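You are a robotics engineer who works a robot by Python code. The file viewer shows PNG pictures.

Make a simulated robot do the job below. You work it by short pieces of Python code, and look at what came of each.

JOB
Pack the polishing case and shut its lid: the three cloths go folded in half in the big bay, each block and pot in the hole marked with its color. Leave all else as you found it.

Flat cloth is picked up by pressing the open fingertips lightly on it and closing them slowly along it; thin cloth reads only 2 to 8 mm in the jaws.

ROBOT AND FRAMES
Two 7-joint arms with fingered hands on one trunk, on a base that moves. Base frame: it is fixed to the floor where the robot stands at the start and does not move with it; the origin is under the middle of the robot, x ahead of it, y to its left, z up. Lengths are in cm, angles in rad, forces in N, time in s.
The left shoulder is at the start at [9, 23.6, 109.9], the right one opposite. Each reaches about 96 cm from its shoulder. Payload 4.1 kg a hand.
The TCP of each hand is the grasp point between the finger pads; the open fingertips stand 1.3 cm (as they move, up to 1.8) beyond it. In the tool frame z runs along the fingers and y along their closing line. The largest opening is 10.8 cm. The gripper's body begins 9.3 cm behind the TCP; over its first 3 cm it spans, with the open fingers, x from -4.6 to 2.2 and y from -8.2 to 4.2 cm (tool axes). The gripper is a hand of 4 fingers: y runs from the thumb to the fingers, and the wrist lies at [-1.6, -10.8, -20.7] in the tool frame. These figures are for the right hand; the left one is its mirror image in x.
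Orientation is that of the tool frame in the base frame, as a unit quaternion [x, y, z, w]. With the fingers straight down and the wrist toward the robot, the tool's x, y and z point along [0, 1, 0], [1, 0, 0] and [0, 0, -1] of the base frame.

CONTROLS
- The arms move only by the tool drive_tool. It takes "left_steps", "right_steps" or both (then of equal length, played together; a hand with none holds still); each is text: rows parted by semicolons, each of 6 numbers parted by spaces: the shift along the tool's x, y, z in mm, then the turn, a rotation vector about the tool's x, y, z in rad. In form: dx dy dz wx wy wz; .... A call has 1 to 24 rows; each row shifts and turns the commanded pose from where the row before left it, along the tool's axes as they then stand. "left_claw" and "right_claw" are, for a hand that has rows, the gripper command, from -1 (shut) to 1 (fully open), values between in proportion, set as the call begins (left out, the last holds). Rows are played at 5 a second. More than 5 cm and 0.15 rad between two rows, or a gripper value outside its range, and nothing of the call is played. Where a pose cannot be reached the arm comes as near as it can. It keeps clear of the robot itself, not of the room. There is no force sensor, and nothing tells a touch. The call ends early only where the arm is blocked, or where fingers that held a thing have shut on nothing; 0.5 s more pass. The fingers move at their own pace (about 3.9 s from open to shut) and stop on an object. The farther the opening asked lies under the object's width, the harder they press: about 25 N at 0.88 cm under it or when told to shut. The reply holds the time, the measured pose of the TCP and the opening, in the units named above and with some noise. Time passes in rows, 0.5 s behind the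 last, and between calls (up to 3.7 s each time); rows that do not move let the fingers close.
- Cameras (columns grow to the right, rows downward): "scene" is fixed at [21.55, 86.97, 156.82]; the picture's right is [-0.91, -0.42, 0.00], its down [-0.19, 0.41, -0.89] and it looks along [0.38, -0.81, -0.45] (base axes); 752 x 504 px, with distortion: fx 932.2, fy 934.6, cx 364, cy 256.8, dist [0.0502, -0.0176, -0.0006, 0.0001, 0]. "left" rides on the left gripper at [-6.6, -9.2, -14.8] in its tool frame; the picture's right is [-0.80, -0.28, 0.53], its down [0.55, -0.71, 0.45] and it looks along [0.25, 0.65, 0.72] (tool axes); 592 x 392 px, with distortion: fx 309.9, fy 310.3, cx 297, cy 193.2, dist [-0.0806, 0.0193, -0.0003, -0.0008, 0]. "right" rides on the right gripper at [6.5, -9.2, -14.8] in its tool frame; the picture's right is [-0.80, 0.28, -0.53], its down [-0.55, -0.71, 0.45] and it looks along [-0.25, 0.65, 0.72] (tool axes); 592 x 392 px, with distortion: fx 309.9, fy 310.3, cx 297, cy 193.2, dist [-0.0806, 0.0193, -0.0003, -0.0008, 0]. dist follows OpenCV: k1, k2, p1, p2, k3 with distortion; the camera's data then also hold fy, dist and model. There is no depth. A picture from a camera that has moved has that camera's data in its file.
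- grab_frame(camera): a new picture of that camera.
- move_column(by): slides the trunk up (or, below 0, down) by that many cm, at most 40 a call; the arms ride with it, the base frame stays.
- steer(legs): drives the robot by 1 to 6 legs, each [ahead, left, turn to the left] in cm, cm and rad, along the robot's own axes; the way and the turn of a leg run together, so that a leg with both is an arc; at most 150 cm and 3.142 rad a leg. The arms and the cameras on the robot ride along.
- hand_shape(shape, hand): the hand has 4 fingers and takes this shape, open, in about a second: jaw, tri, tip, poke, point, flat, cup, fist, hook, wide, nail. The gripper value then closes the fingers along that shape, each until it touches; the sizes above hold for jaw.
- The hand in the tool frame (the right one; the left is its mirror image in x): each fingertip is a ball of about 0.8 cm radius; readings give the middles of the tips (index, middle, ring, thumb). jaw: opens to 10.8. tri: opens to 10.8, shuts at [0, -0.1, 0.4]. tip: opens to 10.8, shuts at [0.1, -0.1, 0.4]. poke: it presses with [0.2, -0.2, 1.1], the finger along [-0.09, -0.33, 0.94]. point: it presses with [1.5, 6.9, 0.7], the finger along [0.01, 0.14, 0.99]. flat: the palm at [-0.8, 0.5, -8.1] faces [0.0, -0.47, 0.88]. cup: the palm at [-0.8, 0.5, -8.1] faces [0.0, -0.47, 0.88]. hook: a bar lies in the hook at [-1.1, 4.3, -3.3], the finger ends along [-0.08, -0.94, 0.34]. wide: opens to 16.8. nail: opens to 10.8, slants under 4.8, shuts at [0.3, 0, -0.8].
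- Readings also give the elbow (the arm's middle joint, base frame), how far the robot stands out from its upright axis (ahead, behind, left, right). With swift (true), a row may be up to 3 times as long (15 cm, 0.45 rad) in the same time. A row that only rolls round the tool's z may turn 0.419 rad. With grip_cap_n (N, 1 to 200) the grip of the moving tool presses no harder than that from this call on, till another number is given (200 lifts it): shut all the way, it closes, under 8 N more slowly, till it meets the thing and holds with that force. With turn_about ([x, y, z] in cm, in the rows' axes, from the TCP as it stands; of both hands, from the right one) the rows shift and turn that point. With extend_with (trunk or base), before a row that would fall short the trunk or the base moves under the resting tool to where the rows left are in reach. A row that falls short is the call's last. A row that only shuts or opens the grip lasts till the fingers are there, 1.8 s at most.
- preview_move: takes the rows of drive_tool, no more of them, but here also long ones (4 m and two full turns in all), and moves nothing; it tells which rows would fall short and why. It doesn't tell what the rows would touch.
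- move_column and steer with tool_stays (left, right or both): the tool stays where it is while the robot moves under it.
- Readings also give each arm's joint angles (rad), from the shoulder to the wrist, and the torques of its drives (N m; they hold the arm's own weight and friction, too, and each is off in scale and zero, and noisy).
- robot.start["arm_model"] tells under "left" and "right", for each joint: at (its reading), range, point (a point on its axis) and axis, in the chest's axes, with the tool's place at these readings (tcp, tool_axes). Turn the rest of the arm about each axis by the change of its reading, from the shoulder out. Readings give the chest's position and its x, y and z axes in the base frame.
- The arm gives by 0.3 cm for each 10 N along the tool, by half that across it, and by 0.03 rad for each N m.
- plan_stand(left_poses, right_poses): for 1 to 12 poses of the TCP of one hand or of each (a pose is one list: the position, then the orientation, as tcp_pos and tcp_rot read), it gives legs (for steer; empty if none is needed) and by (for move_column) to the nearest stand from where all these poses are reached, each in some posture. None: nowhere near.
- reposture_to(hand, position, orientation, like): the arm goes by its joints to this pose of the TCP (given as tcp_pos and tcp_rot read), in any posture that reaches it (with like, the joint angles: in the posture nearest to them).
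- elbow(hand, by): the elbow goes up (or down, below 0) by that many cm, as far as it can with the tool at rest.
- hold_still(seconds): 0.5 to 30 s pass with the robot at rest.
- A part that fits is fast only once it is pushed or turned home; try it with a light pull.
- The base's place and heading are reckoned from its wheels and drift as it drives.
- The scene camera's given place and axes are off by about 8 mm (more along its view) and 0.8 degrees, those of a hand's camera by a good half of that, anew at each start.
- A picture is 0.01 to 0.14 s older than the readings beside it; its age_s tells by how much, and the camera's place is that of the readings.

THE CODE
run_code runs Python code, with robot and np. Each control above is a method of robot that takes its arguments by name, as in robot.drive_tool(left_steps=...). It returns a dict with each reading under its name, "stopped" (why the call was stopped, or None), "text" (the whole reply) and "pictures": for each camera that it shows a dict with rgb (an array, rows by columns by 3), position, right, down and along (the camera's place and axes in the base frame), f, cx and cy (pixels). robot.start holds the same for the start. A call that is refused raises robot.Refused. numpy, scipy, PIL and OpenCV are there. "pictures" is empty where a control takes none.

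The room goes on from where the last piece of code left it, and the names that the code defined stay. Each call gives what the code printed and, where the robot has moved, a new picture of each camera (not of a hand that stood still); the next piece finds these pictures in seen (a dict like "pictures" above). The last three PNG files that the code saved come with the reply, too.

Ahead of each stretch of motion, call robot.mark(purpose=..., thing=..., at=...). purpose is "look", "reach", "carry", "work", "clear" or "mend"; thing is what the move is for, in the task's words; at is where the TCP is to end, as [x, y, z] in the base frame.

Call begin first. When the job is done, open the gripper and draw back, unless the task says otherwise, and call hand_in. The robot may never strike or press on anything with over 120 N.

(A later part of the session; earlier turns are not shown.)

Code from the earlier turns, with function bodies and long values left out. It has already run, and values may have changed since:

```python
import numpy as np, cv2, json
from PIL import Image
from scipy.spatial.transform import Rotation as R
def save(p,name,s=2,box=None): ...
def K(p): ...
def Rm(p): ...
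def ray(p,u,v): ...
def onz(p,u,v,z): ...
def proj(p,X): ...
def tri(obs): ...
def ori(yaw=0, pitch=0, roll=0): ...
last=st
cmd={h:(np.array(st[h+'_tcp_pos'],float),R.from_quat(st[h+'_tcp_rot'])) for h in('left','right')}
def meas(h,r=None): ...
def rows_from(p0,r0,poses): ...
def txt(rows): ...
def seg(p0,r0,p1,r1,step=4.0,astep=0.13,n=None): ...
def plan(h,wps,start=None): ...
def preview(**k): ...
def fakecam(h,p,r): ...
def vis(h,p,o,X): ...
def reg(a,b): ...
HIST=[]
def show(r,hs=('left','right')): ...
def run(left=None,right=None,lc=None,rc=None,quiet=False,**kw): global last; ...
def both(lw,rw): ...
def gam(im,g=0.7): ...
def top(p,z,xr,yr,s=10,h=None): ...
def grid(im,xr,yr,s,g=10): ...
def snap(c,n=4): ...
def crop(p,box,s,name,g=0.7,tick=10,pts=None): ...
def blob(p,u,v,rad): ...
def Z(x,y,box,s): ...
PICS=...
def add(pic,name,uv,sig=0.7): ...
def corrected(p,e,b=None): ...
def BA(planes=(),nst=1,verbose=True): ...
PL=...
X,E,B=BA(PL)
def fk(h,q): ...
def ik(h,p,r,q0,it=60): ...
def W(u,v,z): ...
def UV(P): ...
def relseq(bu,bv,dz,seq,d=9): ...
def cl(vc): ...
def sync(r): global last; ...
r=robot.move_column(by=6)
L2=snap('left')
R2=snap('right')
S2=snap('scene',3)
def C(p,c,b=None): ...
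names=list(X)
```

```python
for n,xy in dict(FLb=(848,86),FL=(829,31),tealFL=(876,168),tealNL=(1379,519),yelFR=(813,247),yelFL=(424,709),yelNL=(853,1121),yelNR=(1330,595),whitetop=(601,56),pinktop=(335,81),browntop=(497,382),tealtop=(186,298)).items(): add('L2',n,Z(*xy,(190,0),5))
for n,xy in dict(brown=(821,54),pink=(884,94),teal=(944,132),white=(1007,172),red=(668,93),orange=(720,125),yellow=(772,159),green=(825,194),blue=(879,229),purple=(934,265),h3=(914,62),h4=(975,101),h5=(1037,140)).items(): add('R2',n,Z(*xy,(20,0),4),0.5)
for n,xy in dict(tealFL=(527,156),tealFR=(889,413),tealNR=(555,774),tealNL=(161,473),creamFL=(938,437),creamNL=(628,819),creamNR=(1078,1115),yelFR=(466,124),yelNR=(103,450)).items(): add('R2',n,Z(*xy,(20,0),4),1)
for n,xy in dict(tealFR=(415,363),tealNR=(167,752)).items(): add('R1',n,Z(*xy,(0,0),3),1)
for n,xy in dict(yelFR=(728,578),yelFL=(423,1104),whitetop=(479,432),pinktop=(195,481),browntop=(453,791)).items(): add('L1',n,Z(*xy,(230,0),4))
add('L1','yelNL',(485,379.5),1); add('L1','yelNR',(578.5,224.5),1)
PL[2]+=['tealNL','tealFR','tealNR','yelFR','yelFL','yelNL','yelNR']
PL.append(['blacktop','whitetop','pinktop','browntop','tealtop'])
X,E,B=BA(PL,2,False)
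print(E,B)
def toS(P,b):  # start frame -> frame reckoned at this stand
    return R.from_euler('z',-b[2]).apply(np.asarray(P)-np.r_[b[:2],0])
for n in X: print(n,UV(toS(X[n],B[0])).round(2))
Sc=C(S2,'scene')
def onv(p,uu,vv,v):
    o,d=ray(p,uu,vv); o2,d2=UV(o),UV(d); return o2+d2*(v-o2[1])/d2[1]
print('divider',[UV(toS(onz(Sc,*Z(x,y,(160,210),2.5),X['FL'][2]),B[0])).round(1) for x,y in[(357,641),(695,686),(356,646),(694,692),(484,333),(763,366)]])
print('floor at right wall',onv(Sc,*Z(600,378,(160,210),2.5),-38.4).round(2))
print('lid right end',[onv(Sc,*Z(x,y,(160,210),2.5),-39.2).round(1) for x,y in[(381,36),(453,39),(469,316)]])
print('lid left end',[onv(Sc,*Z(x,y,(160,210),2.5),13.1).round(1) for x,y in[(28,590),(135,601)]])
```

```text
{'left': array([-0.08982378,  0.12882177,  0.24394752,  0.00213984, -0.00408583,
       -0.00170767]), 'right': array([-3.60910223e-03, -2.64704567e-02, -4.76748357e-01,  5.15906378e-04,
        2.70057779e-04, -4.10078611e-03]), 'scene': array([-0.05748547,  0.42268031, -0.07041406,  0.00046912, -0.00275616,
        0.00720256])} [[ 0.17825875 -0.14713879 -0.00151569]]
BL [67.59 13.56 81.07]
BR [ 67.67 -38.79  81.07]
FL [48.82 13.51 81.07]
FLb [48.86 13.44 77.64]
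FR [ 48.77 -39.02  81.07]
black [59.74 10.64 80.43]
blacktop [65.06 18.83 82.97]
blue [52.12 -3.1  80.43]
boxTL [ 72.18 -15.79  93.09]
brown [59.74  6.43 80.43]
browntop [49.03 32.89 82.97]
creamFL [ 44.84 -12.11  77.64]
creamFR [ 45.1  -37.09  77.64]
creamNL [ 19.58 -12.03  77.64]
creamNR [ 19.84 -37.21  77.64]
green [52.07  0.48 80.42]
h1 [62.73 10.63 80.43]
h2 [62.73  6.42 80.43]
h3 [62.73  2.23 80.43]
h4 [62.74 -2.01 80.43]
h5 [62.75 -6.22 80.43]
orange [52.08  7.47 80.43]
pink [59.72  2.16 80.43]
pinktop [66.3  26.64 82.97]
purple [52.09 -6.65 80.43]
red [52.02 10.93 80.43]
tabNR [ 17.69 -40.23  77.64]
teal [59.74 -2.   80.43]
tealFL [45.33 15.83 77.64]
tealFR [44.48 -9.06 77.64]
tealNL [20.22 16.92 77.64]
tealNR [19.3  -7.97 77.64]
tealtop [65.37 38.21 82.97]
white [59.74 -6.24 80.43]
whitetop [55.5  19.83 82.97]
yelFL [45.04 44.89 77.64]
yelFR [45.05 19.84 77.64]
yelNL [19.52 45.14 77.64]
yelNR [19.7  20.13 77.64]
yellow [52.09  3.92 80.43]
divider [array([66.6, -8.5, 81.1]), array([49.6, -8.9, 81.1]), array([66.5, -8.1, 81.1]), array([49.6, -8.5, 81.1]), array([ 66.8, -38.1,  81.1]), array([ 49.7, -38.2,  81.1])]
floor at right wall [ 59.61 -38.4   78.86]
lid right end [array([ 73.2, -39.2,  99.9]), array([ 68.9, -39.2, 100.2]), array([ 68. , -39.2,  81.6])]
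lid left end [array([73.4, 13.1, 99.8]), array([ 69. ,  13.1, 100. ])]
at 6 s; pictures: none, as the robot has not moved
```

```python
from scipy.interpolate import CubicSpline, PchipInterpolator
THD=12.9
def O(yaw=0,pitch=0,roll=0): return ori(THD+yaw,pitch,roll)
def curve(h,wps,n=None,step=4.2,astep=0.125,start=None,ease=True):
    p0,r0=start or cmd[h]
    P=np.array([p0]+[np.array(w[0],float) for w in wps]); Rs=[r0]+[w[1] for w in wps]
    rv=np.array([(r*r0.inv()).as_rotvec() for r in Rs])
    d=np.maximum(np.linalg.norm(np.diff(P,axis=0),axis=1)/step,np.linalg.norm(np.diff(rv,axis=0),axis=1)/astep)+1e-3
    s=np.r_[0,np.cumsum(d)]
    f=PchipInterpolator(s,np.c_[P,rv]) if len(s)>2 else (lambda t:np.array([np.interp(t,s,c) for c in np.c_[P,rv].T]).T)
    tt=np.linspace(0,s[-1],400); Y=f(tt)
    ds=np.maximum(np.linalg.norm(np.diff(Y[:,:3],axis=0),axis=1)/step,np.linalg.norm(np.diff(Y[:,3:],axis=0),axis=1)/astep)+1e-9
    S=np.r_[0,np.cumsum(ds)]
    m=int(np.ceil(S[-1]+(1 if ease and S[-1]>1.5 else 0)-1e-6)); m=max(m,n or 1,1)
    w=np.ones(m)
    if ease and m>=3: w[0]=w[-1]=0.5
    c=np.cumsum(w)/w.sum()*S[-1]
    Y=f(np.interp(c,S,tt))
    return [(y[:3],R.from_rotvec(y[3:])*r0) for y in Y]
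def curve2(lw,rw,**k):
    n=max(len(curve('left',lw,**k)),len(curve('right',rw,**k))); k['n']=n
    return curve('left',lw,**k),curve('right',rw,**k)
def claw(w): return float(np.clip(w/5.4-1,-1,1))
def pv(**k):
    # preview, thinned to 24 rows
    n=max(len(v) for v in k.values()); s=int(np.ceil(n/23))
    k={h:(v+[v[-1]]*(n-len(v))) for h,v in k.items()}
    k={h:v[s-1::s]+([v[-1]] if n%s else []) for h,v in k.items()}
    return '\n'.join(l for l in preview(**k).split('\n') if 'fingertips' not in l)
uc,vc,D=32.6,-24.6,9
a,b=curve2([(W(36,35,110),O(0,0)),(W(36,5,98),O()),(W(uc,vc+D,84),O())],[(W(uc,vc-D,84),O())],step=4.6)
print(len(a),pv(left=a,right=b))
```

```text
20 every row is in reach
at 6 s; pictures: scene
```

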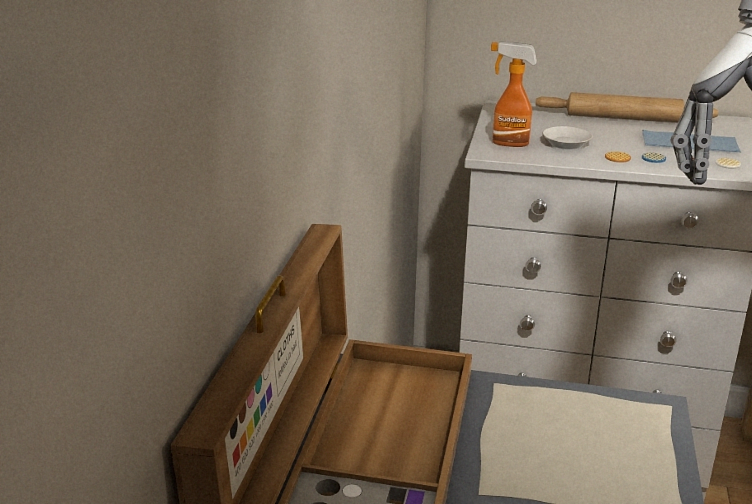

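```python
a,b=curve2([(W(36,35,110),O(0,0)),(W(36,5,98),O()),(W(uc,vc+D,82),O())],[(W(uc,vc-D,82),O())],step=4.6)
robot.mark(purpose='reach',thing='cream cloth',at=W(uc,vc,79).round(1).tolist())
r=run(a,b,lc=claw(4.5),rc=claw(4.5))
def tips(r=None,hs=('left','right')):
    r=r or last
    for h in hs:
        p,q=meas(h,r); T=np.array(r[h+'_fingertips'])
        print(h,'w',r[h+'_width'],'tips',T.tolist(),'low z',((p+q.apply(T))[:,2]-0.8).round(2),'tau',r[h+'_joint torques'])
tips()
```

```text
left pos [35.24 -7.89 82.13] err [-0.02  0.04  0.13] aerr [-0.1  0.1  0. ] w 4.49 elbow [22.0, 25.5, 104.3] q [1.295, 0.197, -1.525, 1.909, 0.62, -1.717, 1.977]
right pos [ 39.2  -25.47  82.08] err [-0.08  0.    0.08] aerr [0.2 0.  0.2] w 4.44 elbow [13.8, -58.5, 109.7] q [0.466, 1.403, -0.627, 2.142, -2.288, 1.061, -2.189]
t 10.9 stopped None chest [-17.5, -4.0, 114.59]
left w 4.49 tips [[-0.87, 2.97, 0.51], [1.05, 3.02, 0.47], [2.74, 3.14, 0.03], [0.4, -3.09, 0.28]] low z [80.82 80.85 81.29 81.05] tau [22.53, 3.14, 10.89, 3.05, -1.85, -0.26, 0.07]
right w 4.44 tips [[0.79, 3.04, 0.51], [-1.04, 3.04, 0.35], [-2.69, 3.15, 0.06], [-0.38, -3.11, 0.33]] low z [80.77 80.93 81.21 80.95] tau [12.31, 13.98, 9.0, 0.76, 0.49, -0.71, 0.15]
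at 11 s; pictures: scene, right, left
```

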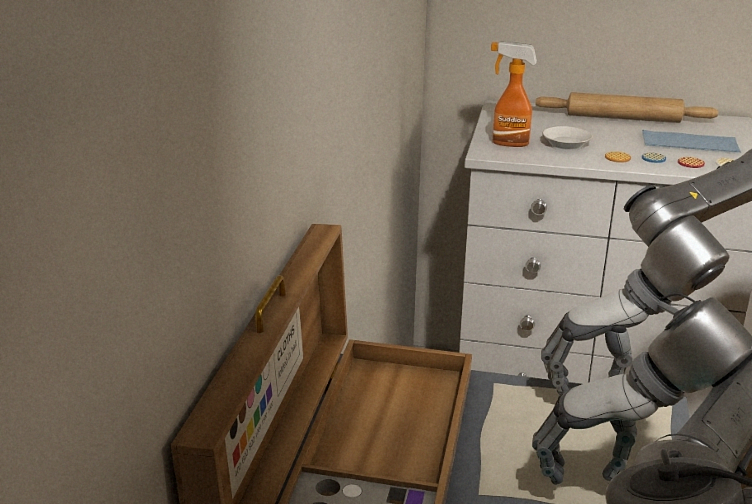

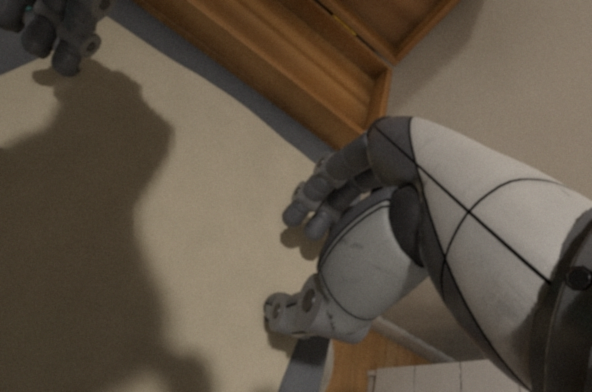

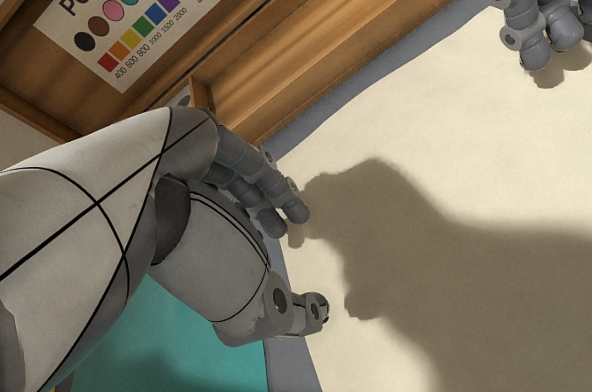

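```python
L3=snap('left',2); R3=snap('right',2); S3=snap('scene',2); r3=last
def two(u,v,z,pi=0,d=9,yaw=0):
    c=W(u,v,z); e=R.from_euler('z',THD+yaw,degrees=True).apply([0,d,0])
    return (c+e,O(yaw,pi)),(c-e,O(yaw,pi))
def path2(seq,**k):
    ps=[two(*s) for s in seq]
    return curve2([p[0] for p in ps],[p[1] for p in ps],**k)
a,b=path2([(uc,vc,78.85,-1.5)],step=1.0)
r=run(a,b); tips()
```

```text
left pos [35.22 -7.86 79.35] err [-0.04  0.07  0.5 ] aerr [-0.   0.2 -0.1] w 4.52 elbow [21.5, 25.2, 103.0] q [1.265, 0.182, -1.588, 1.868, 0.557, -1.679, 1.997]
right pos [ 39.16 -25.46  79.35] err [-0.12  0.01  0.5 ] aerr [-0.   0.2 -0.2] w 4.52 elbow [13.5, -58.3, 107.8] q [0.422, 1.363, -0.648, 2.126, -2.386, 1.026, -2.161]
t 12.7 stopped None chest [-17.72, -3.97, 114.67]
left w 4.52 tips [[-0.87, 2.97, 0.51], [1.05, 3.02, 0.47], [2.74, 3.14, 0.03], [0.4, -3.09, 0.28]] low z [78.11 78.15 78.59 78.2 ] tau [17.29, 2.56, 6.79, 1.87, -0.5, 0.04, 0.08]
right w 4.52 tips [[0.79, 3.04, 0.51], [-1.04, 3.04, 0.35], [-2.69, 3.15, 0.06], [-0.38, -3.11, 0.33]] low z [78.11 78.27 78.56 78.15] tau [7.57, 10.78, 4.43, 0.9, 0.59, -0.6, 0.22]
at 13 s; pictures: scene, right, left
```

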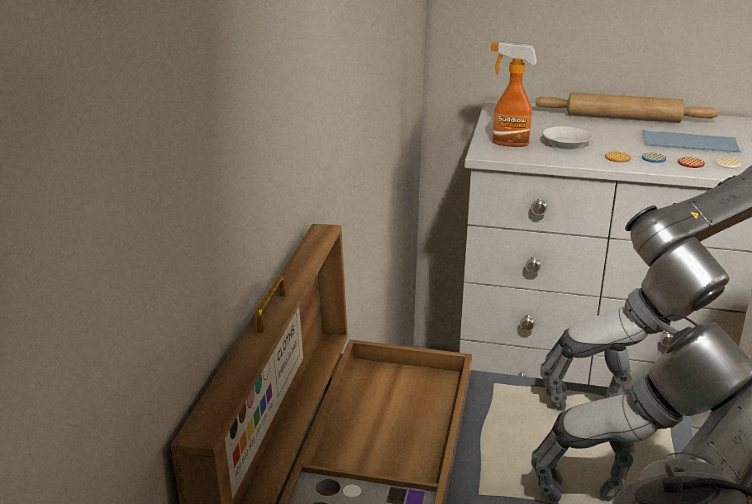

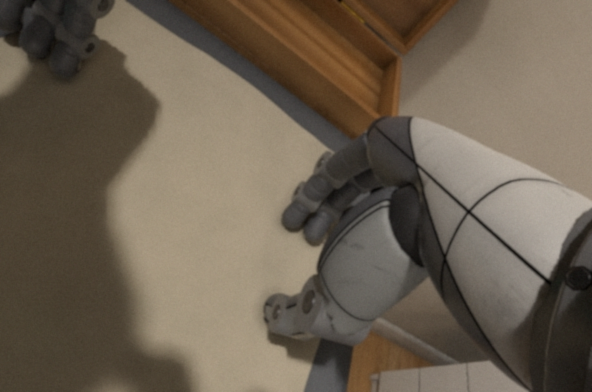

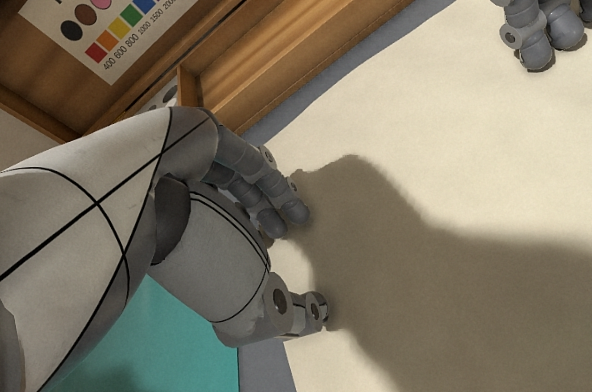

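```python
a,b=path2([(uc,vc,78.97,-1.5)],n=10,ease=False)
r=run(a,b,lc=-1,rc=-1); tips()
crop(robot.grab_frame(camera='scene')['pictures']['scene'],(450,330,752,504),4,'a.png')
```

```text
left pos [35.23 -7.9  79.19] err [-0.03  0.03  0.22] aerr [-0.   0.  -0.1] w 0.0 elbow [21.5, 25.2, 103.0] q [1.265, 0.18, -1.592, 1.869, 0.55, -1.679, 2.0]
right pos [ 39.13 -25.46  79.19] err [-0.15  0.01  0.22] aerr [ 0.2  0.  -0.3] w 0.0 elbow [13.4, -58.3, 107.8] q [0.417, 1.363, -0.646, 2.131, -2.395, 1.023, -2.152]
t 17.6 stopped None chest [-17.62, -4.0, 114.65]
left w 0.0 tips [[-0.85, -0.2, 0.28], [1.15, -0.5, 0.11], [2.71, 0.16, 0.03], [-0.12, -0.93, 0.1]] low z [78.1  78.27 78.36 78.27] tau [20.73, 3.84, 9.74, 2.55, -1.89, -0.42, 0.09]
right w 0.0 tips [[0.83, -0.3, 0.22], [-1.15, -0.51, 0.11], [-2.72, 0.01, 0.04], [0.12, -1.06, 0.16]] low z [78.16 78.26 78.34 78.2 ] tau [10.9, 14.11, 7.79, 0.87, -0.19, -0.53, 0.19]
at 18 s; pictures: scene, right, left, a.png
```

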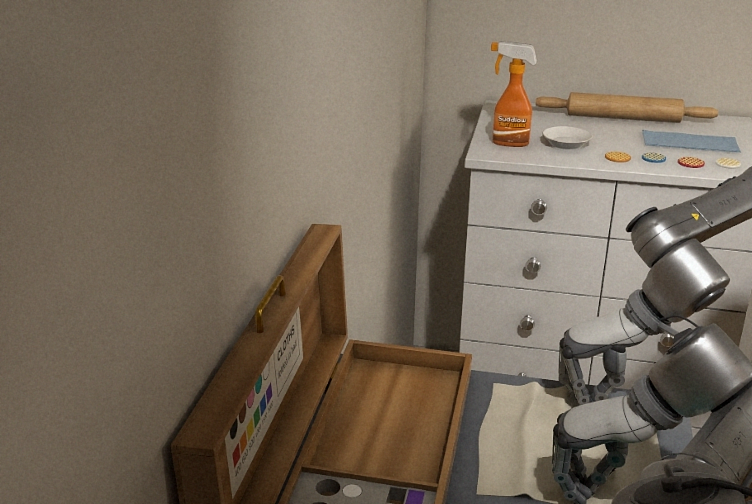

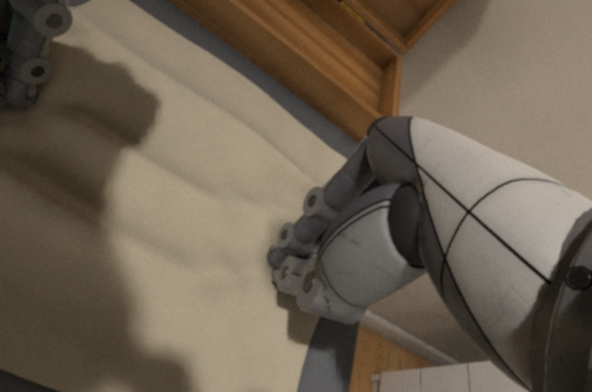

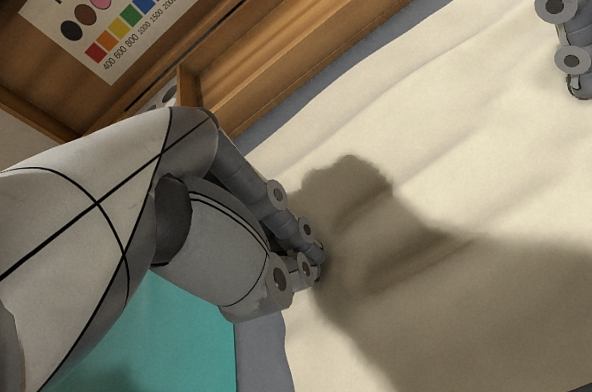

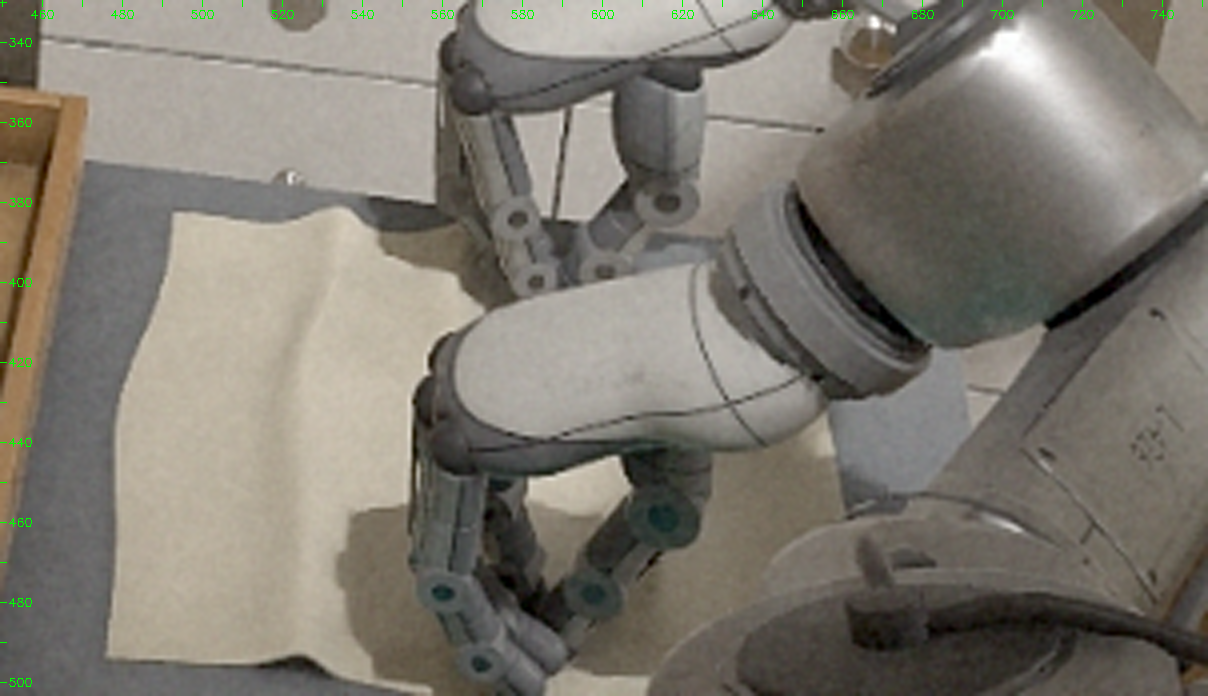

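```python
L4=snap('left',3); R4=snap('right',3); S4=snap('scene',3)
crop(L4,(230,130,480,392),4,'a.png',g=0.6); crop(R4,(130,130,400,392),4,'b.png',g=0.6); crop(L4,(500,0,592,140),7,'c.png',g=0.6)
print(last['text'])
```

```text
clock: 17.6
left_tcp_pos: [35.23, -7.9, 79.19]
left_tcp_rot: [0.624, 0.781, 0.01, 0.008]
left_width: 0.0
left_shape: jaw
left_fingertips: [[-0.85, -0.2, 0.28], [1.15, -0.5, 0.11], [2.71, 0.16, 0.03], [-0.12, -0.93, 0.1]]
left_joint angles: [1.265, 0.18, -1.592, 1.869, 0.55, -1.679, 2.0]
left_joint torques: [20.73, 3.84, 9.74, 2.55, -1.89, -0.42, 0.09]
left_elbow: [21.5, 25.2, 103.0]
right_tcp_pos: [39.13, -25.46, 79.19]
right_tcp_rot: [0.625, 0.78, 0.011, 0.007]
right_width: 0.0
right_shape: jaw
right_fingertips: [[0.83, -0.3, 0.22], [-1.15, -0.51, 0.11], [-2.72, 0.01, 0.04], [0.12, -1.06, 0.16]]
right_joint angles: [0.417, 1.363, -0.646, 2.131, -2.395, 1.023, -2.152]
right_joint torques: [10.9, 14.11, 7.79, 0.87, -0.19, -0.53, 0.19]
right_elbow: [13.4, -58.3, 107.8]
left joints allow a turn about the tool's z of: [2.793, -0.873]
right joints allow a turn about the tool's z of: [5.585, -0.524]
trunk travel left (down, up): [-65.3, 28.7]
robot x, y, heading: [-17.95, -4.08, 0.223]
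stands out: [55.0, 29.0, 31.0, 68.0]
chest position: [-17.62, -4.0, 114.65]
chest axes: [[0.9746, 0.2238, -0.0025], [-0.2238, 0.9746, 0.0019], [0.0028, -0.0013, 1.0]]
at 18 s; pictures: a.png, b.png, c.png
```

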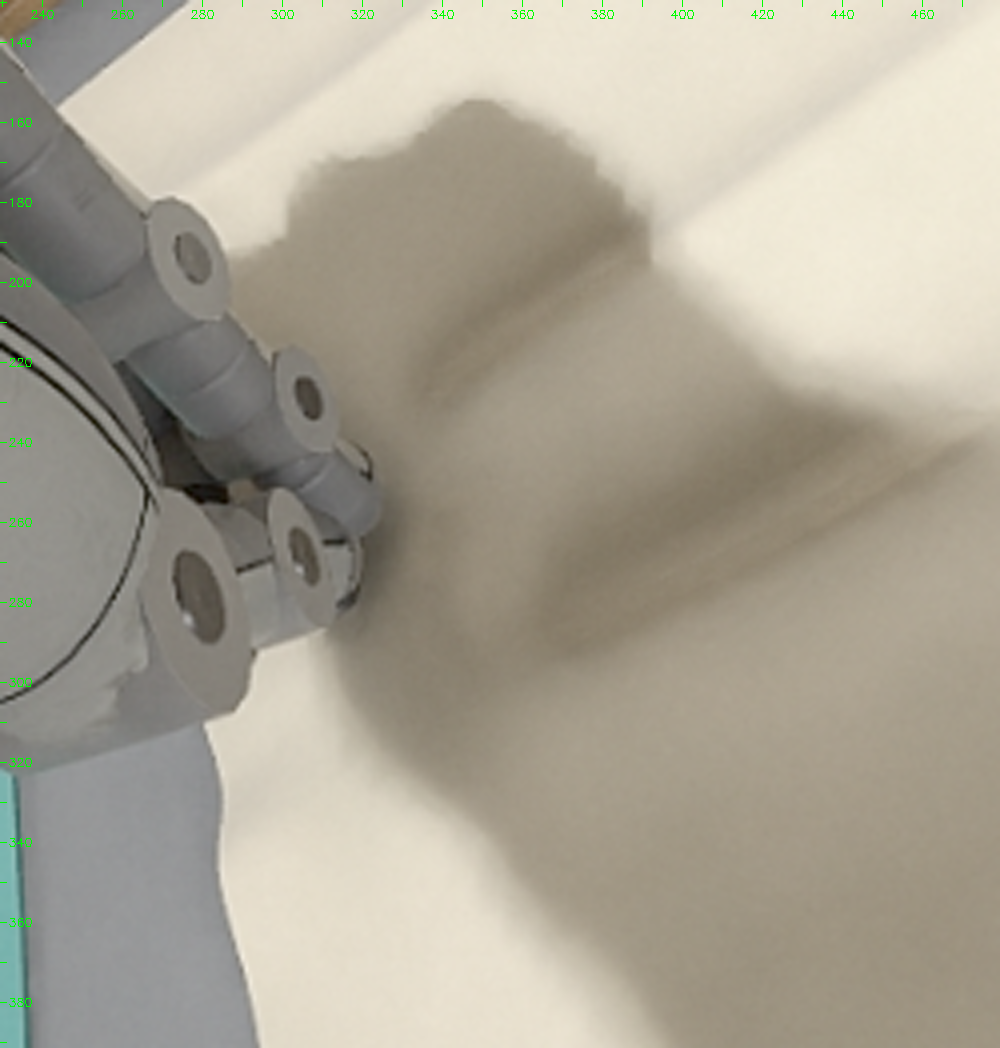

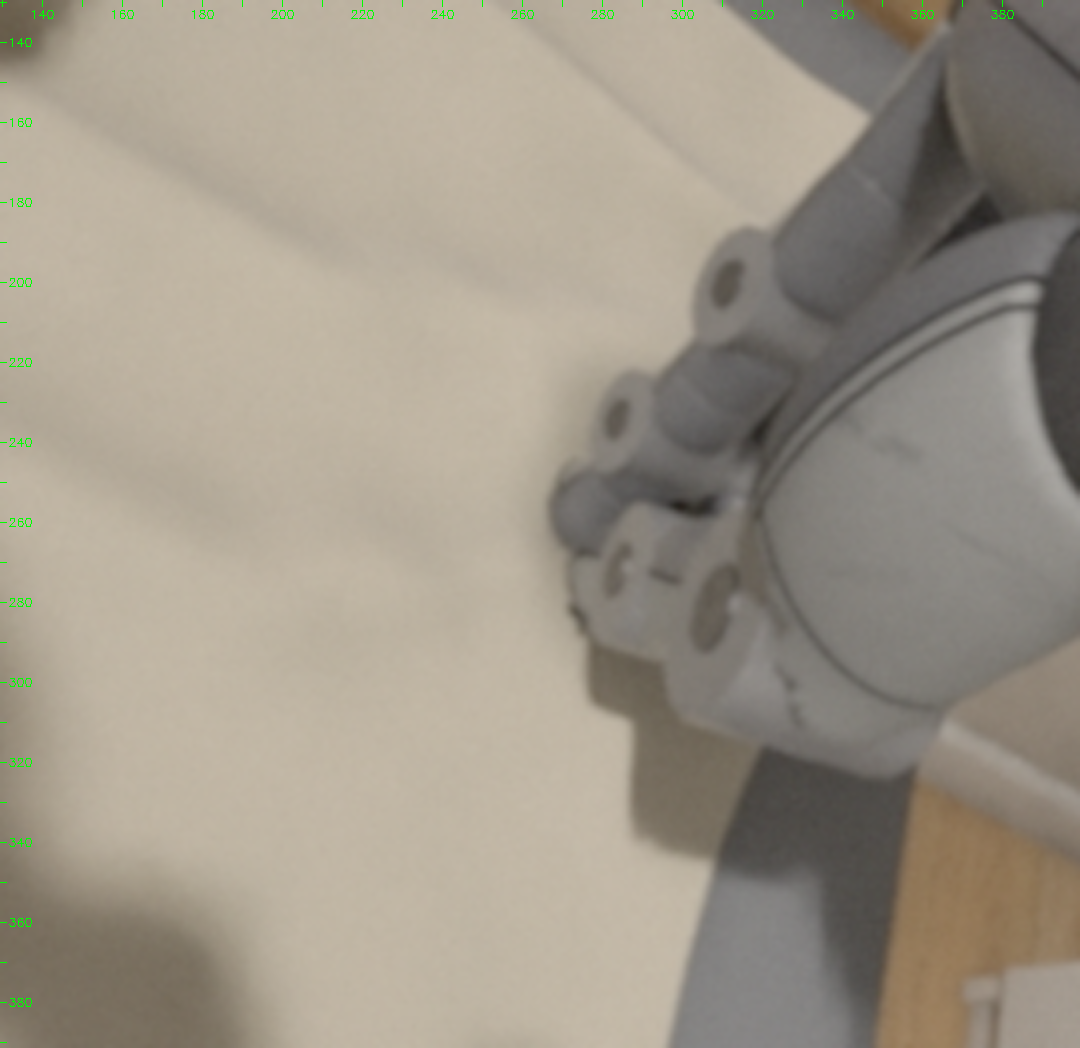

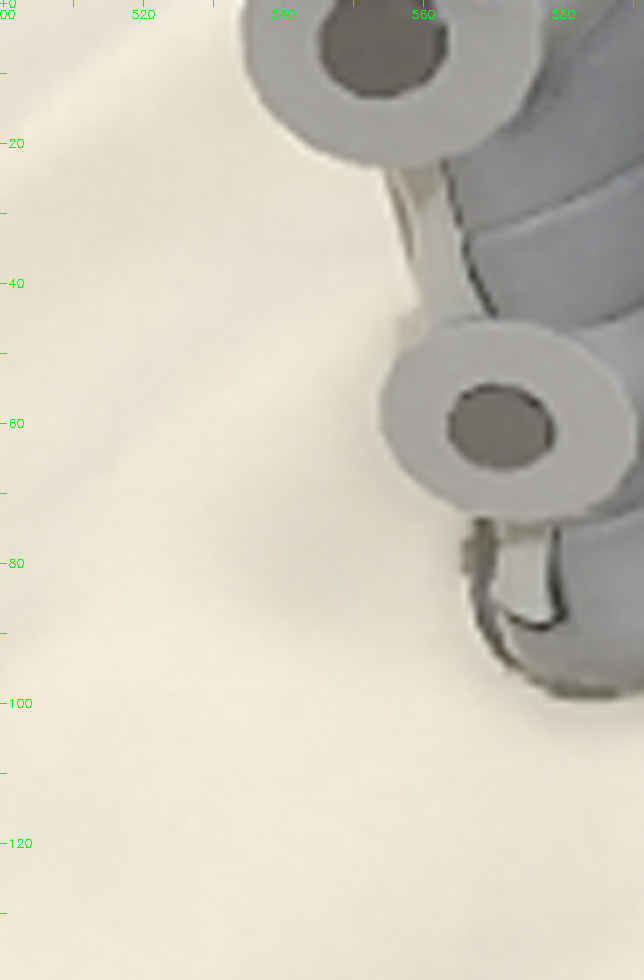

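```python
robot.mark(purpose='carry',thing='cream cloth',at=W(uc,vc,83).round(1).tolist())
a,b=path2([(uc,vc,83,-1.5)],step=1.2)
r=run(a,b); tips()
crop(robot.grab_frame(camera='scene')['pictures']['scene'],(450,330,752,504),4,'a.png')
```

```text
STOPPED clock: 18.8
left_tcp_pos: [35.26, -7.85, 82.76]
left_tcp_rot: [0.623, 0.782, 0.011, 0.009]
left_width: 0.0
left_shape: jaw
left_fingertips: [[-0.78, 0.19, 0.34], [1.12, -0.23, 0.11], [2.7, 0.38, 0.02], [-0.17, -0.76, 0.06]]
left_joint angles: [1.297, 0.194, -1.527, 1.922, 0.595, -1.74, 1.983]
left_joint torques: [21.82, 2.67, 10.6, 2.75, -1.91, -0.27, 0.09]
left_elbow: [22.0, 25.4, 104.5]
right_tcp_pos: [39.19, -25.52, 82.74]
right_tcp_rot: [0.625, 0.78, 0.011, 0.008]
right_width: 0.0
right_shape: jaw
right_fingertips: [[0.77, 0.16, 0.34], [-1.05, -0.09, 0.09], [-2.64, 0.37, 0.03], [0.11, -0.76, 0.08]]
right_joint angles: [0.457, 1.417, -0.616, 2.166, -2.314, 1.054, -2.155]
right_joint torques: [12.15, 14.31, 8.52, 0.47, 0.38, -0.69, 0.14]
right_elbow: [13.5, -58.7, 110.1]
left joints allow a turn about the tool's z of: [1.571, -1.047]
right joints allow a turn about the tool's z of: [5.585, -0.524]
trunk travel left (down, up): [-65.3, 28.7]
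robot x, y, heading: [-17.95, -4.08, 0.223]
stands out: [56.0, 29.0, 30.0, 68.0]
chest position: [-17.52, -4.0, 114.65]
chest axes: [[0.9746, 0.2237, -0.0034], [-0.2237, 0.9746, 0.0022], [0.0038, -0.0013, 1.0]]
stopped in row 5 (left hand): the held thing left the tool; the commanded pose is now the measured one
left pos [35.26 -7.85 82.76] err [ 0.    0.08 -0.24] aerr [ 0.  -0.1  0. ] w 0.0 elbow [22.0, 25.4, 104.5] q [1.297, 0.194, -1.527, 1.922, 0.595, -1.74, 1.983]
right pos [ 39.19 -25.52  82.74] err [-0.09 -0.05 -0.26] aerr [ 0.1 -0.  -0.3] w 0.0 elbow [13.5, -58.7, 110.1] q [0.457, 1.417, -0.616, 2.166, -2.314, 1.054, -2.155]
t 18.8 stopped stopped in row 5 (left hand): the held thing left the tool; the commanded pose is now the measured one chest [-17.52, -4.0, 114.65]
left w 0.0 tips [[-0.78, 0.19, 0.34], [1.12, -0.23, 0.11], [2.7, 0.38, 0.02], [-0.17, -0.76, 0.06]] low z [81.63 81.84 81.95 81.88] tau [21.82, 2.67, 10.6, 2.75, -1.91, -0.27, 0.09]
right w 0.0 tips [[0.77, 0.16, 0.34], [-1.05, -0.09, 0.09], [-2.64, 0.37, 0.03], [0.11, -0.76, 0.08]] low z [81.61 81.85 81.92 81.84] tau [12.15, 14.31, 8.52, 0.47, 0.38, -0.69, 0.14]
at 19 s; pictures: scene, right, left, a.png
```

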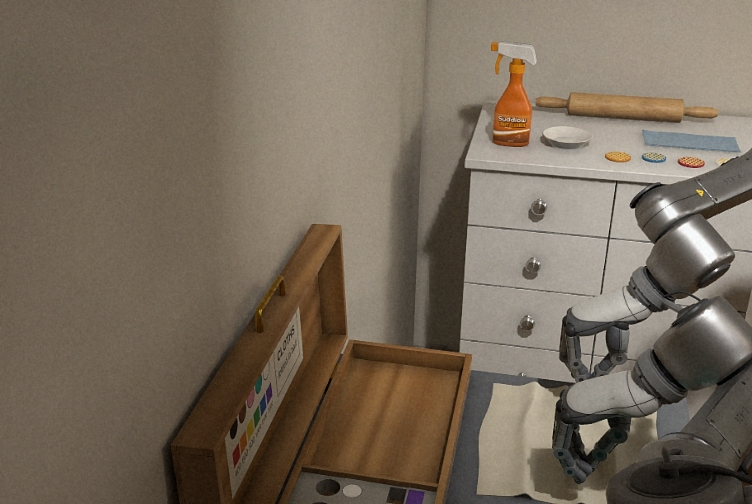

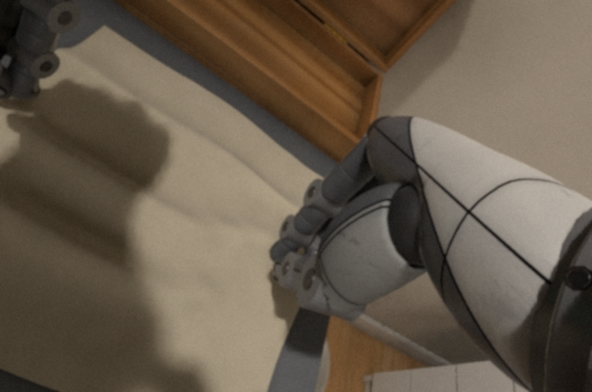

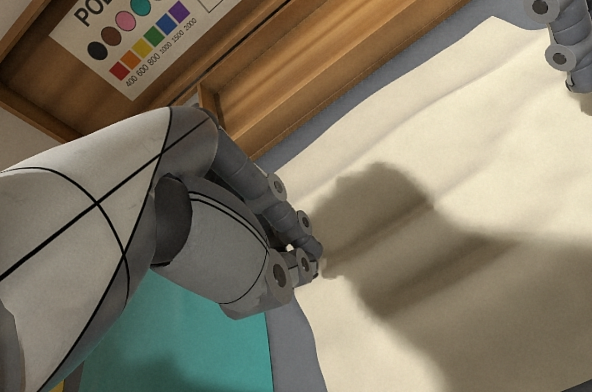

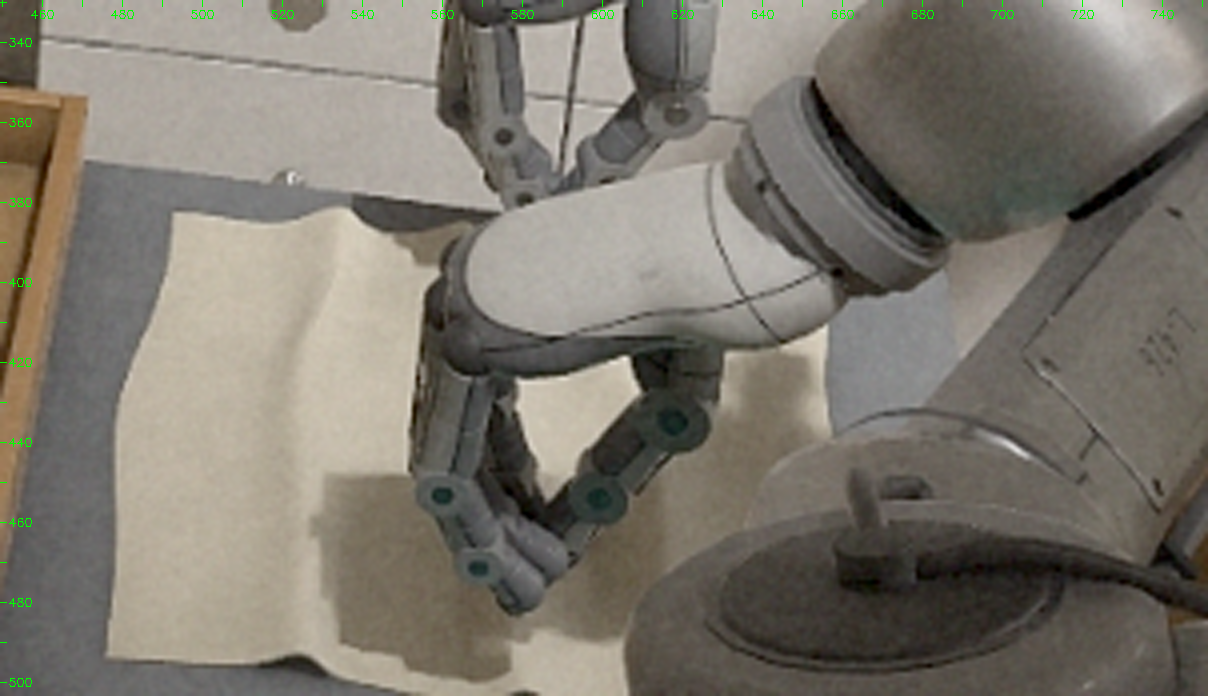

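```python
sync(last)
def jac(h,r):
    pp,M,pts,ax=fk(h,r[h+'_joint angles'])
    return np.vstack([np.cross(ax,(pp-pts)/100).T,ax.T])
def wrench(h,r,r0):
    J=jac(h,r); dt=np.array(r[h+'_joint torques'])-np.array(r0[h+'_joint torques'])
    w=1/np.array([.5,.5,.4,.3,.12,.1,.06])
    A=np.vstack([J.T*w[:,None],np.diag([1/10,1/10,1/50,1/.5,1/.5,1/.3])]); F=np.linalg.lstsq(A,np.r_[-dt*w,np.zeros(6)],rcond=None)[0]
    return F.round(2)
for h in('left','right'):
    print(h,'touch',wrench(h,HIST[-3],HIST[-4]),'closed',wrench(h,HIST[-2],HIST[-1]))
pr=robot.preview_move(left_steps='0 0 0 0 0 0'); print(pr.keys())
L5=snap('left',3); R5=snap('right',3)
def topuv(p,z,ur,vr,s=20,g=0.7,gridstep=5):
    us=np.arange(ur[1],ur[0],-1/s); vs=np.arange(vr[1],vr[0],-1/s)
    V,U=np.meshgrid(vs,us); P=W(U.ravel(),V.ravel(),np.full(U.size,z)).T
    c=(P-np.array(p['position']))@Rm(p).T
    x=c[:,0]/c[:,2];y=c[:,1]/c[:,2];r2=x*x+y*y;k1,k2,p1,p2,k3=p['dist']
    f=1+k1*r2+k2*r2*r2
    u=(x*f+2*p1*x*y+p2*(r2+2*x*x))*p['f']+p['cx']; v=(y*f+p1*(r2+2*y*y)+2*p2*x*y)*p['fy']+p['cy']
    bad=(c[:,2]<=0)|(r2>2.5); u[bad]=-10
    im=cv2.remap(gam(np.clip(p['rgb'],0,255),g),u.reshape(U.shape).astype(np.float32),v.reshape(U.shape).astype(np.float32),cv2.INTER_CUBIC)
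    return grid(im,ur,vr,s,gridstep) if gridstep else im
Image.fromarray(np.hstack([topuv(C(L5,'left'),78,(15,52),(-42,-8)),topuv(C(R5,'right'),78,(15,52),(-42,-8))])).save('a.png')
crop(L5,(230,0,592,392),3,'b.png',g=1.5)
```

```text
left touch [-0.47 -2.09 -8.81  0.24 -0.07  0.2 ] closed [0. 0. 0. 0. 0. 0.]
right touch [ 1.41  3.57 -9.4   0.08  0.31  0.09] closed [0. 0. 0. 0. 0. 0.]
dict_keys(['stopped', 'text', 'every row is in reach', 'left fingertips at the last pose, as now bent (base frame)', 'pictures'])
at 19 s; pictures: scene, a.png, b.png
```

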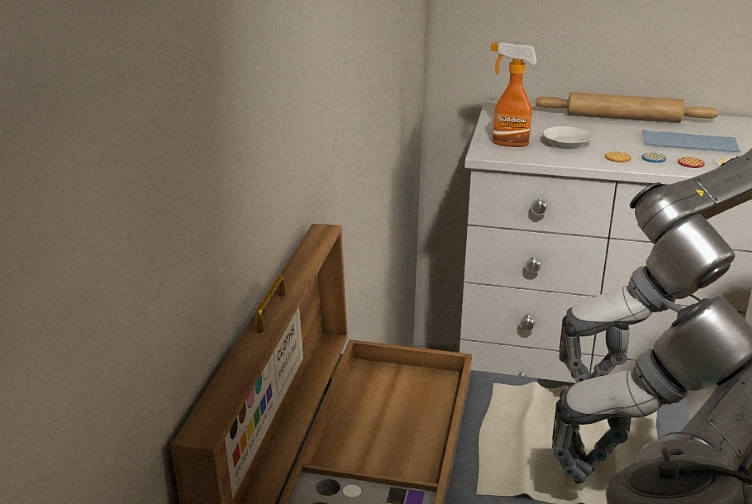

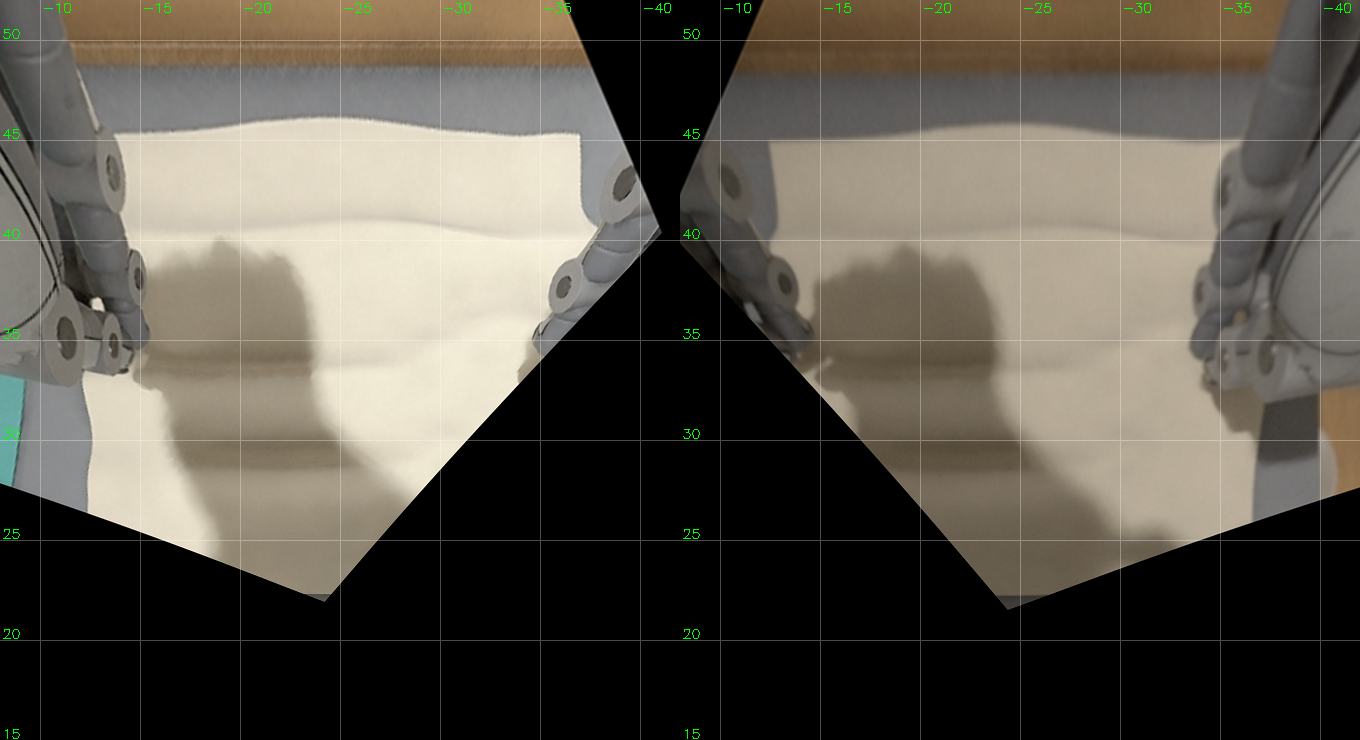

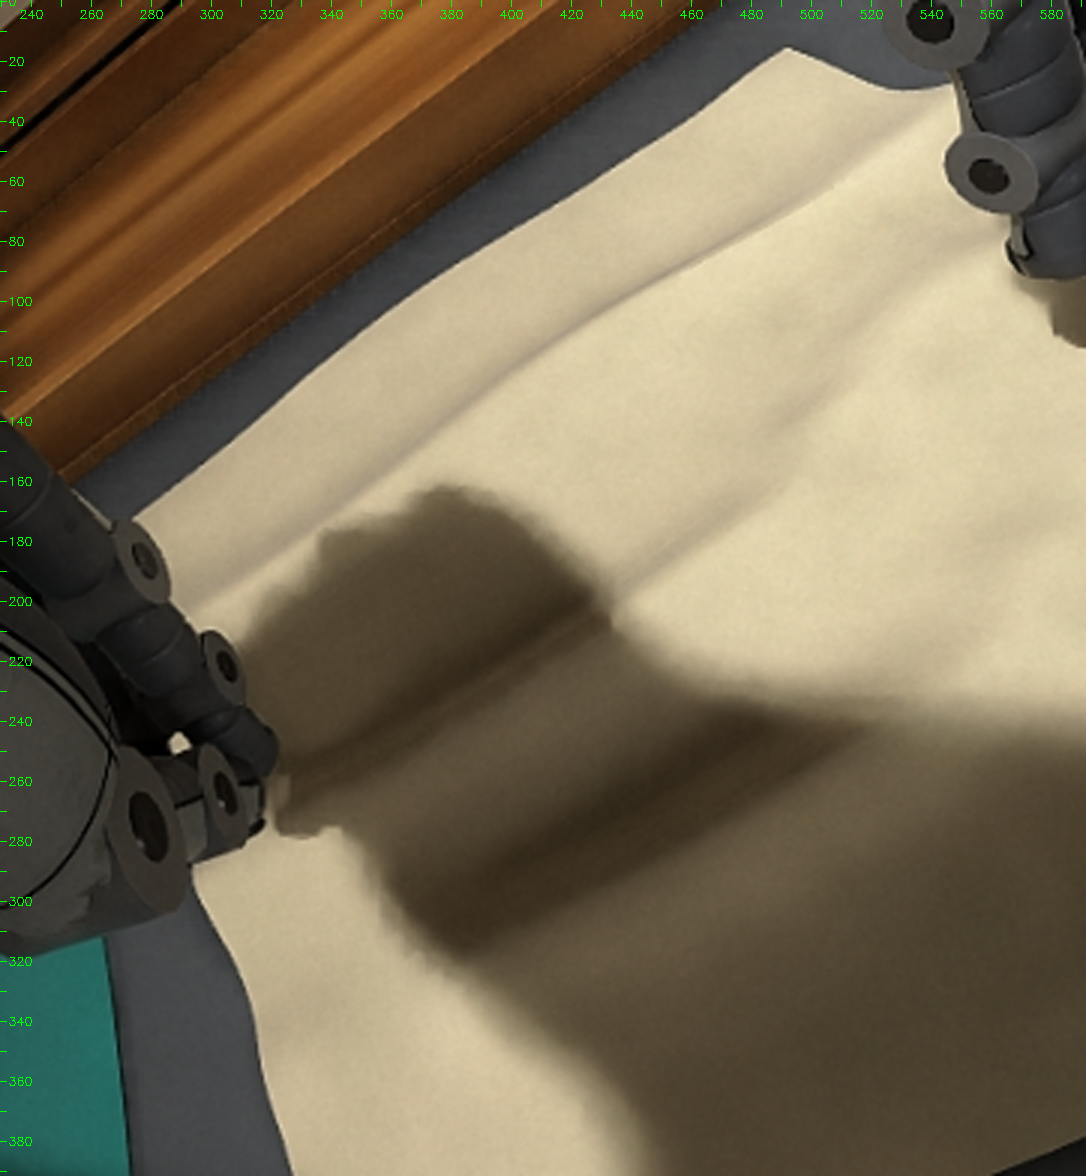

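```python
uc=33.7
robot.mark(purpose='mend',thing='cream cloth',at=W(uc,vc,79).round(1).tolist())
a,b=path2([(uc,vc,81.0,-0.7)],n=14,ease=False)
r=run(a,b,lc=claw(8.5),rc=claw(8.5)); tips(); rfree=r
zl=min((meas(h)[0]+meas(h)[1].apply(np.array(r[h+'_fingertips'])))[:,2].min()-0.8-meas(h)[0][2] for h in('left','right'))
zt=78.11-zl-0.4; print(zl,zt)
a,b=path2([(uc,vc,zt,-0.7)],step=0.8)
r=run(a,b); tips()
for h in('left','right'): print(h,-wrench(h,r,rfree))
```

```text
left pos [36.35 -7.73 80.92] err [ 0.02 -0.05 -0.08] aerr [-0.   0.3  0. ] w 8.77 elbow [21.7, 25.5, 103.6] q [1.276, 0.19, -1.538, 1.864, 0.588, -1.686, 1.955]
right pos [ 40.37 -25.28  80.97] err [ 0.02 -0.05 -0.03] aerr [ 0.1 -0.3 -0.3] w 8.36 elbow [14.2, -58.1, 108.6] q [0.466, 1.372, -0.642, 2.11, -2.332, 1.044, -2.185]
t 22.1 stopped None chest [-17.49, -4.0, 114.65]
left w 8.77 tips [[-0.69, 5.02, 0.49], [1.07, 4.99, 0.45], [2.75, 5.16, 0.12], [0.68, -5.01, 0.25]] low z [79.67 79.71 80.04 79.83] tau [22.45, 3.26, 11.2, 2.75, -1.93, -0.23, -0.03]
right w 8.36 tips [[0.93, 4.95, 0.36], [-1.02, 4.92, 0.39], [-2.78, 5.02, -0.04], [-0.54, -4.9, 0.34]] low z [79.9  79.86 80.29 79.75] tau [11.85, 14.14, 9.06, 1.63, 0.33, -0.63, 0.14]
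-1.2543325670773982 78.96433256707739
left pos [36.33 -7.75 79.27] err [-0.   -0.07  0.31] aerr [-0.   0.1  0. ] w 8.48 elbow [21.3, 25.3, 102.6] q [1.253, 0.18, -1.562, 1.834, 0.557, -1.663, 1.957]
right pos [ 40.37 -25.27  79.24] err [ 0.02 -0.04  0.28] aerr [ 0.  -0.2 -0.2] w 8.31 elbow [14.2, -57.8, 107.5] q [0.45, 1.346, -0.66, 2.086, -2.367, 1.026, -2.187]
t 23.4 stopped None chest [-17.64, -3.96, 114.68]
left w 8.48 tips [[-0.83, 4.83, 0.48], [0.88, 5.11, 0.43], [2.69, 4.77, 0.1], [0.6, -4.88, 0.22]] low z [78.04 78.09 78.42 78.2 ] tau [18.41, 1.95, 7.73, 2.31, -0.22, 0.07, 0.03]
right w 8.31 tips [[0.93, 4.95, 0.36], [-0.96, 5.12, 0.41], [-2.78, 5.02, -0.04], [-0.59, -5.03, 0.14]] low z [78.16 78.11 78.56 78.22] tau [9.6, 12.75, 5.75, 0.77, 0.71, -0.2, 0.04]
left [-1.77 -1.07 -9.22  0.18 -0.09  0.3 ]
right [ 1.5   0.77 -7.21  0.04  0.5   0.11]
at 23 s; pictures: scene, right, left
```

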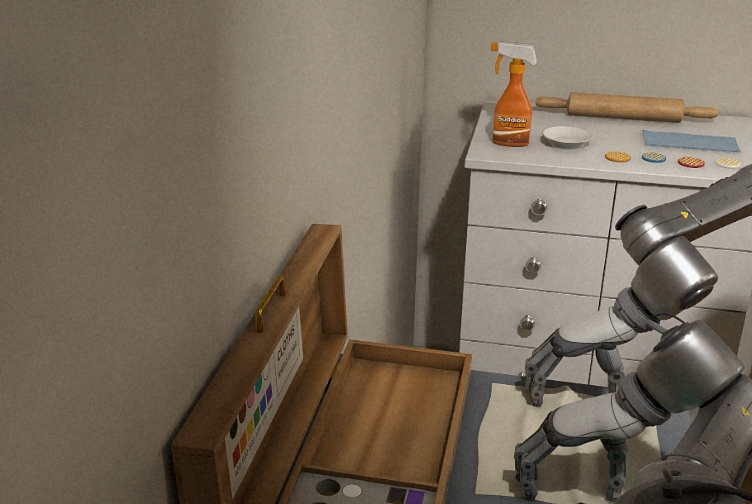

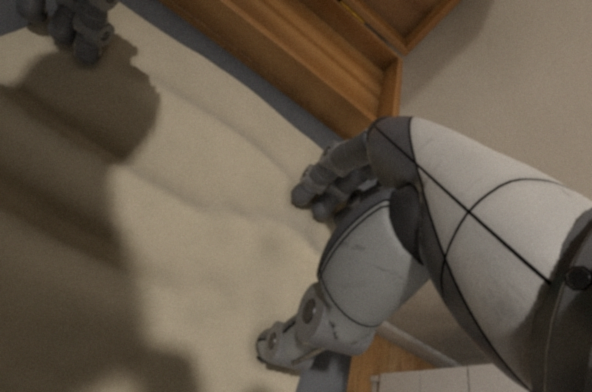

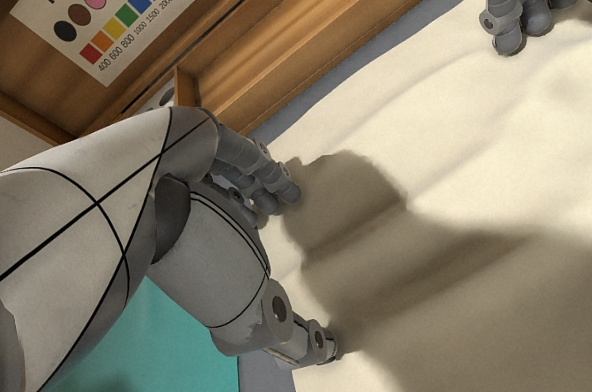

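```python
a,b=path2([(uc,vc,zt-0.02,-0.7)],n=6,ease=False)
r=run(a,b,lc=claw(4.5),rc=claw(4.5)); tips()
for h in('left','right'): print(h,wrench(h,r,rfree))
crop(robot.grab_frame(camera='scene')['pictures']['scene'],(450,330,752,504),4,'a.png')
```

```text
STOPPED clock: 25.4
left_tcp_pos: [36.45, -7.79, 79.35]
left_tcp_rot: [0.623, 0.782, 0.005, 0.004]
left_width: 5.25
left_shape: jaw
left_fingertips: [[-0.87, 3.45, 0.4], [0.97, 3.44, 0.37], [2.7, 3.12, 0.13], [0.44, -3.64, 0.29]]
left_joint angles: [1.255, 0.18, -1.56, 1.836, 0.557, -1.665, 1.955]
left_joint torques: [20.66, 3.24, 9.52, 3.03, -1.67, -0.34, 0.08]
left_elbow: [21.4, 25.3, 102.7]
right_tcp_pos: [40.56, -25.18, 79.17]
right_tcp_rot: [0.625, 0.781, 0.008, 0.006]
right_width: 2.23
right_shape: jaw
right_fingertips: [[0.66, 0.8, 0.24], [-0.93, 1.9, 0.23], [-2.7, 1.19, 0.02], [0.09, -1.14, 0.09]]
right_joint angles: [0.45, 1.344, -0.66, 2.087, -2.374, 1.026, -2.185]
right_joint torques: [9.55, 13.85, 6.73, 1.82, 0.84, -0.02, 0.09]
right_elbow: [14.2, -57.8, 107.39]
left joints allow a turn about the tool's z of: [1.571, -0.873]
right joints allow a turn about the tool's z of: [5.585, -0.524]
trunk travel left (down, up): [-65.3, 28.7]
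robot x, y, heading: [-17.96, -4.08, 0.223]
stands out: [59.0, 29.0, 31.0, 68.0]
chest position: [-17.51, -3.98, 114.64]
chest axes: [[0.9746, 0.2238, -0.0035], [-0.2238, 0.9746, 0.002], [0.0038, -0.0011, 1.0]]
stopped in row 3 (left hand): the held thing left the tool; the commanded pose is now the measured one
left pos [36.45 -7.79 79.35] err [ 0.12 -0.11  0.41] aerr [ 0. -0.  0.] w 5.25 elbow [21.4, 25.3, 102.7] q [1.255, 0.18, -1.56, 1.836, 0.557, -1.665, 1.955]
right pos [ 40.56 -25.18  79.17] err [0.21 0.05 0.23] aerr [ 0.1 -0.4 -0.2] w 2.23 elbow [14.2, -57.8, 107.39] q [0.45, 1.344, -0.66, 2.087, -2.374, 1.026, -2.185]
t 25.4 stopped stopped in row 3 (left hand): the held thing left the tool; the commanded pose is now the measured one chest [-17.51, -3.98, 114.64]
left w 5.25 tips [[-0.87, 3.45, 0.4], [0.97, 3.44, 0.37], [2.7, 3.12, 0.13], [0.44, -3.64, 0.29]] low z [78.19 78.22 78.46 78.21] tau [20.66, 3.24, 9.52, 3.03, -1.67, -0.34, 0.08]
right w 2.23 tips [[0.66, 0.8, 0.24], [-0.93, 1.9, 0.23], [-2.7, 1.19, 0.02], [0.09, -1.14, 0.09]] low z [78.15 78.18 78.37 78.26] tau [9.55, 13.85, 6.73, 1.82, 0.84, -0.02, 0.09]
left [ 2.18 -1.65  3.38  0.31  0.64 -0.05]
right [ 2.79  0.19  3.06 -0.01 -0.06  0.02]
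at 26 s; pictures: scene, right, left, a.png
```

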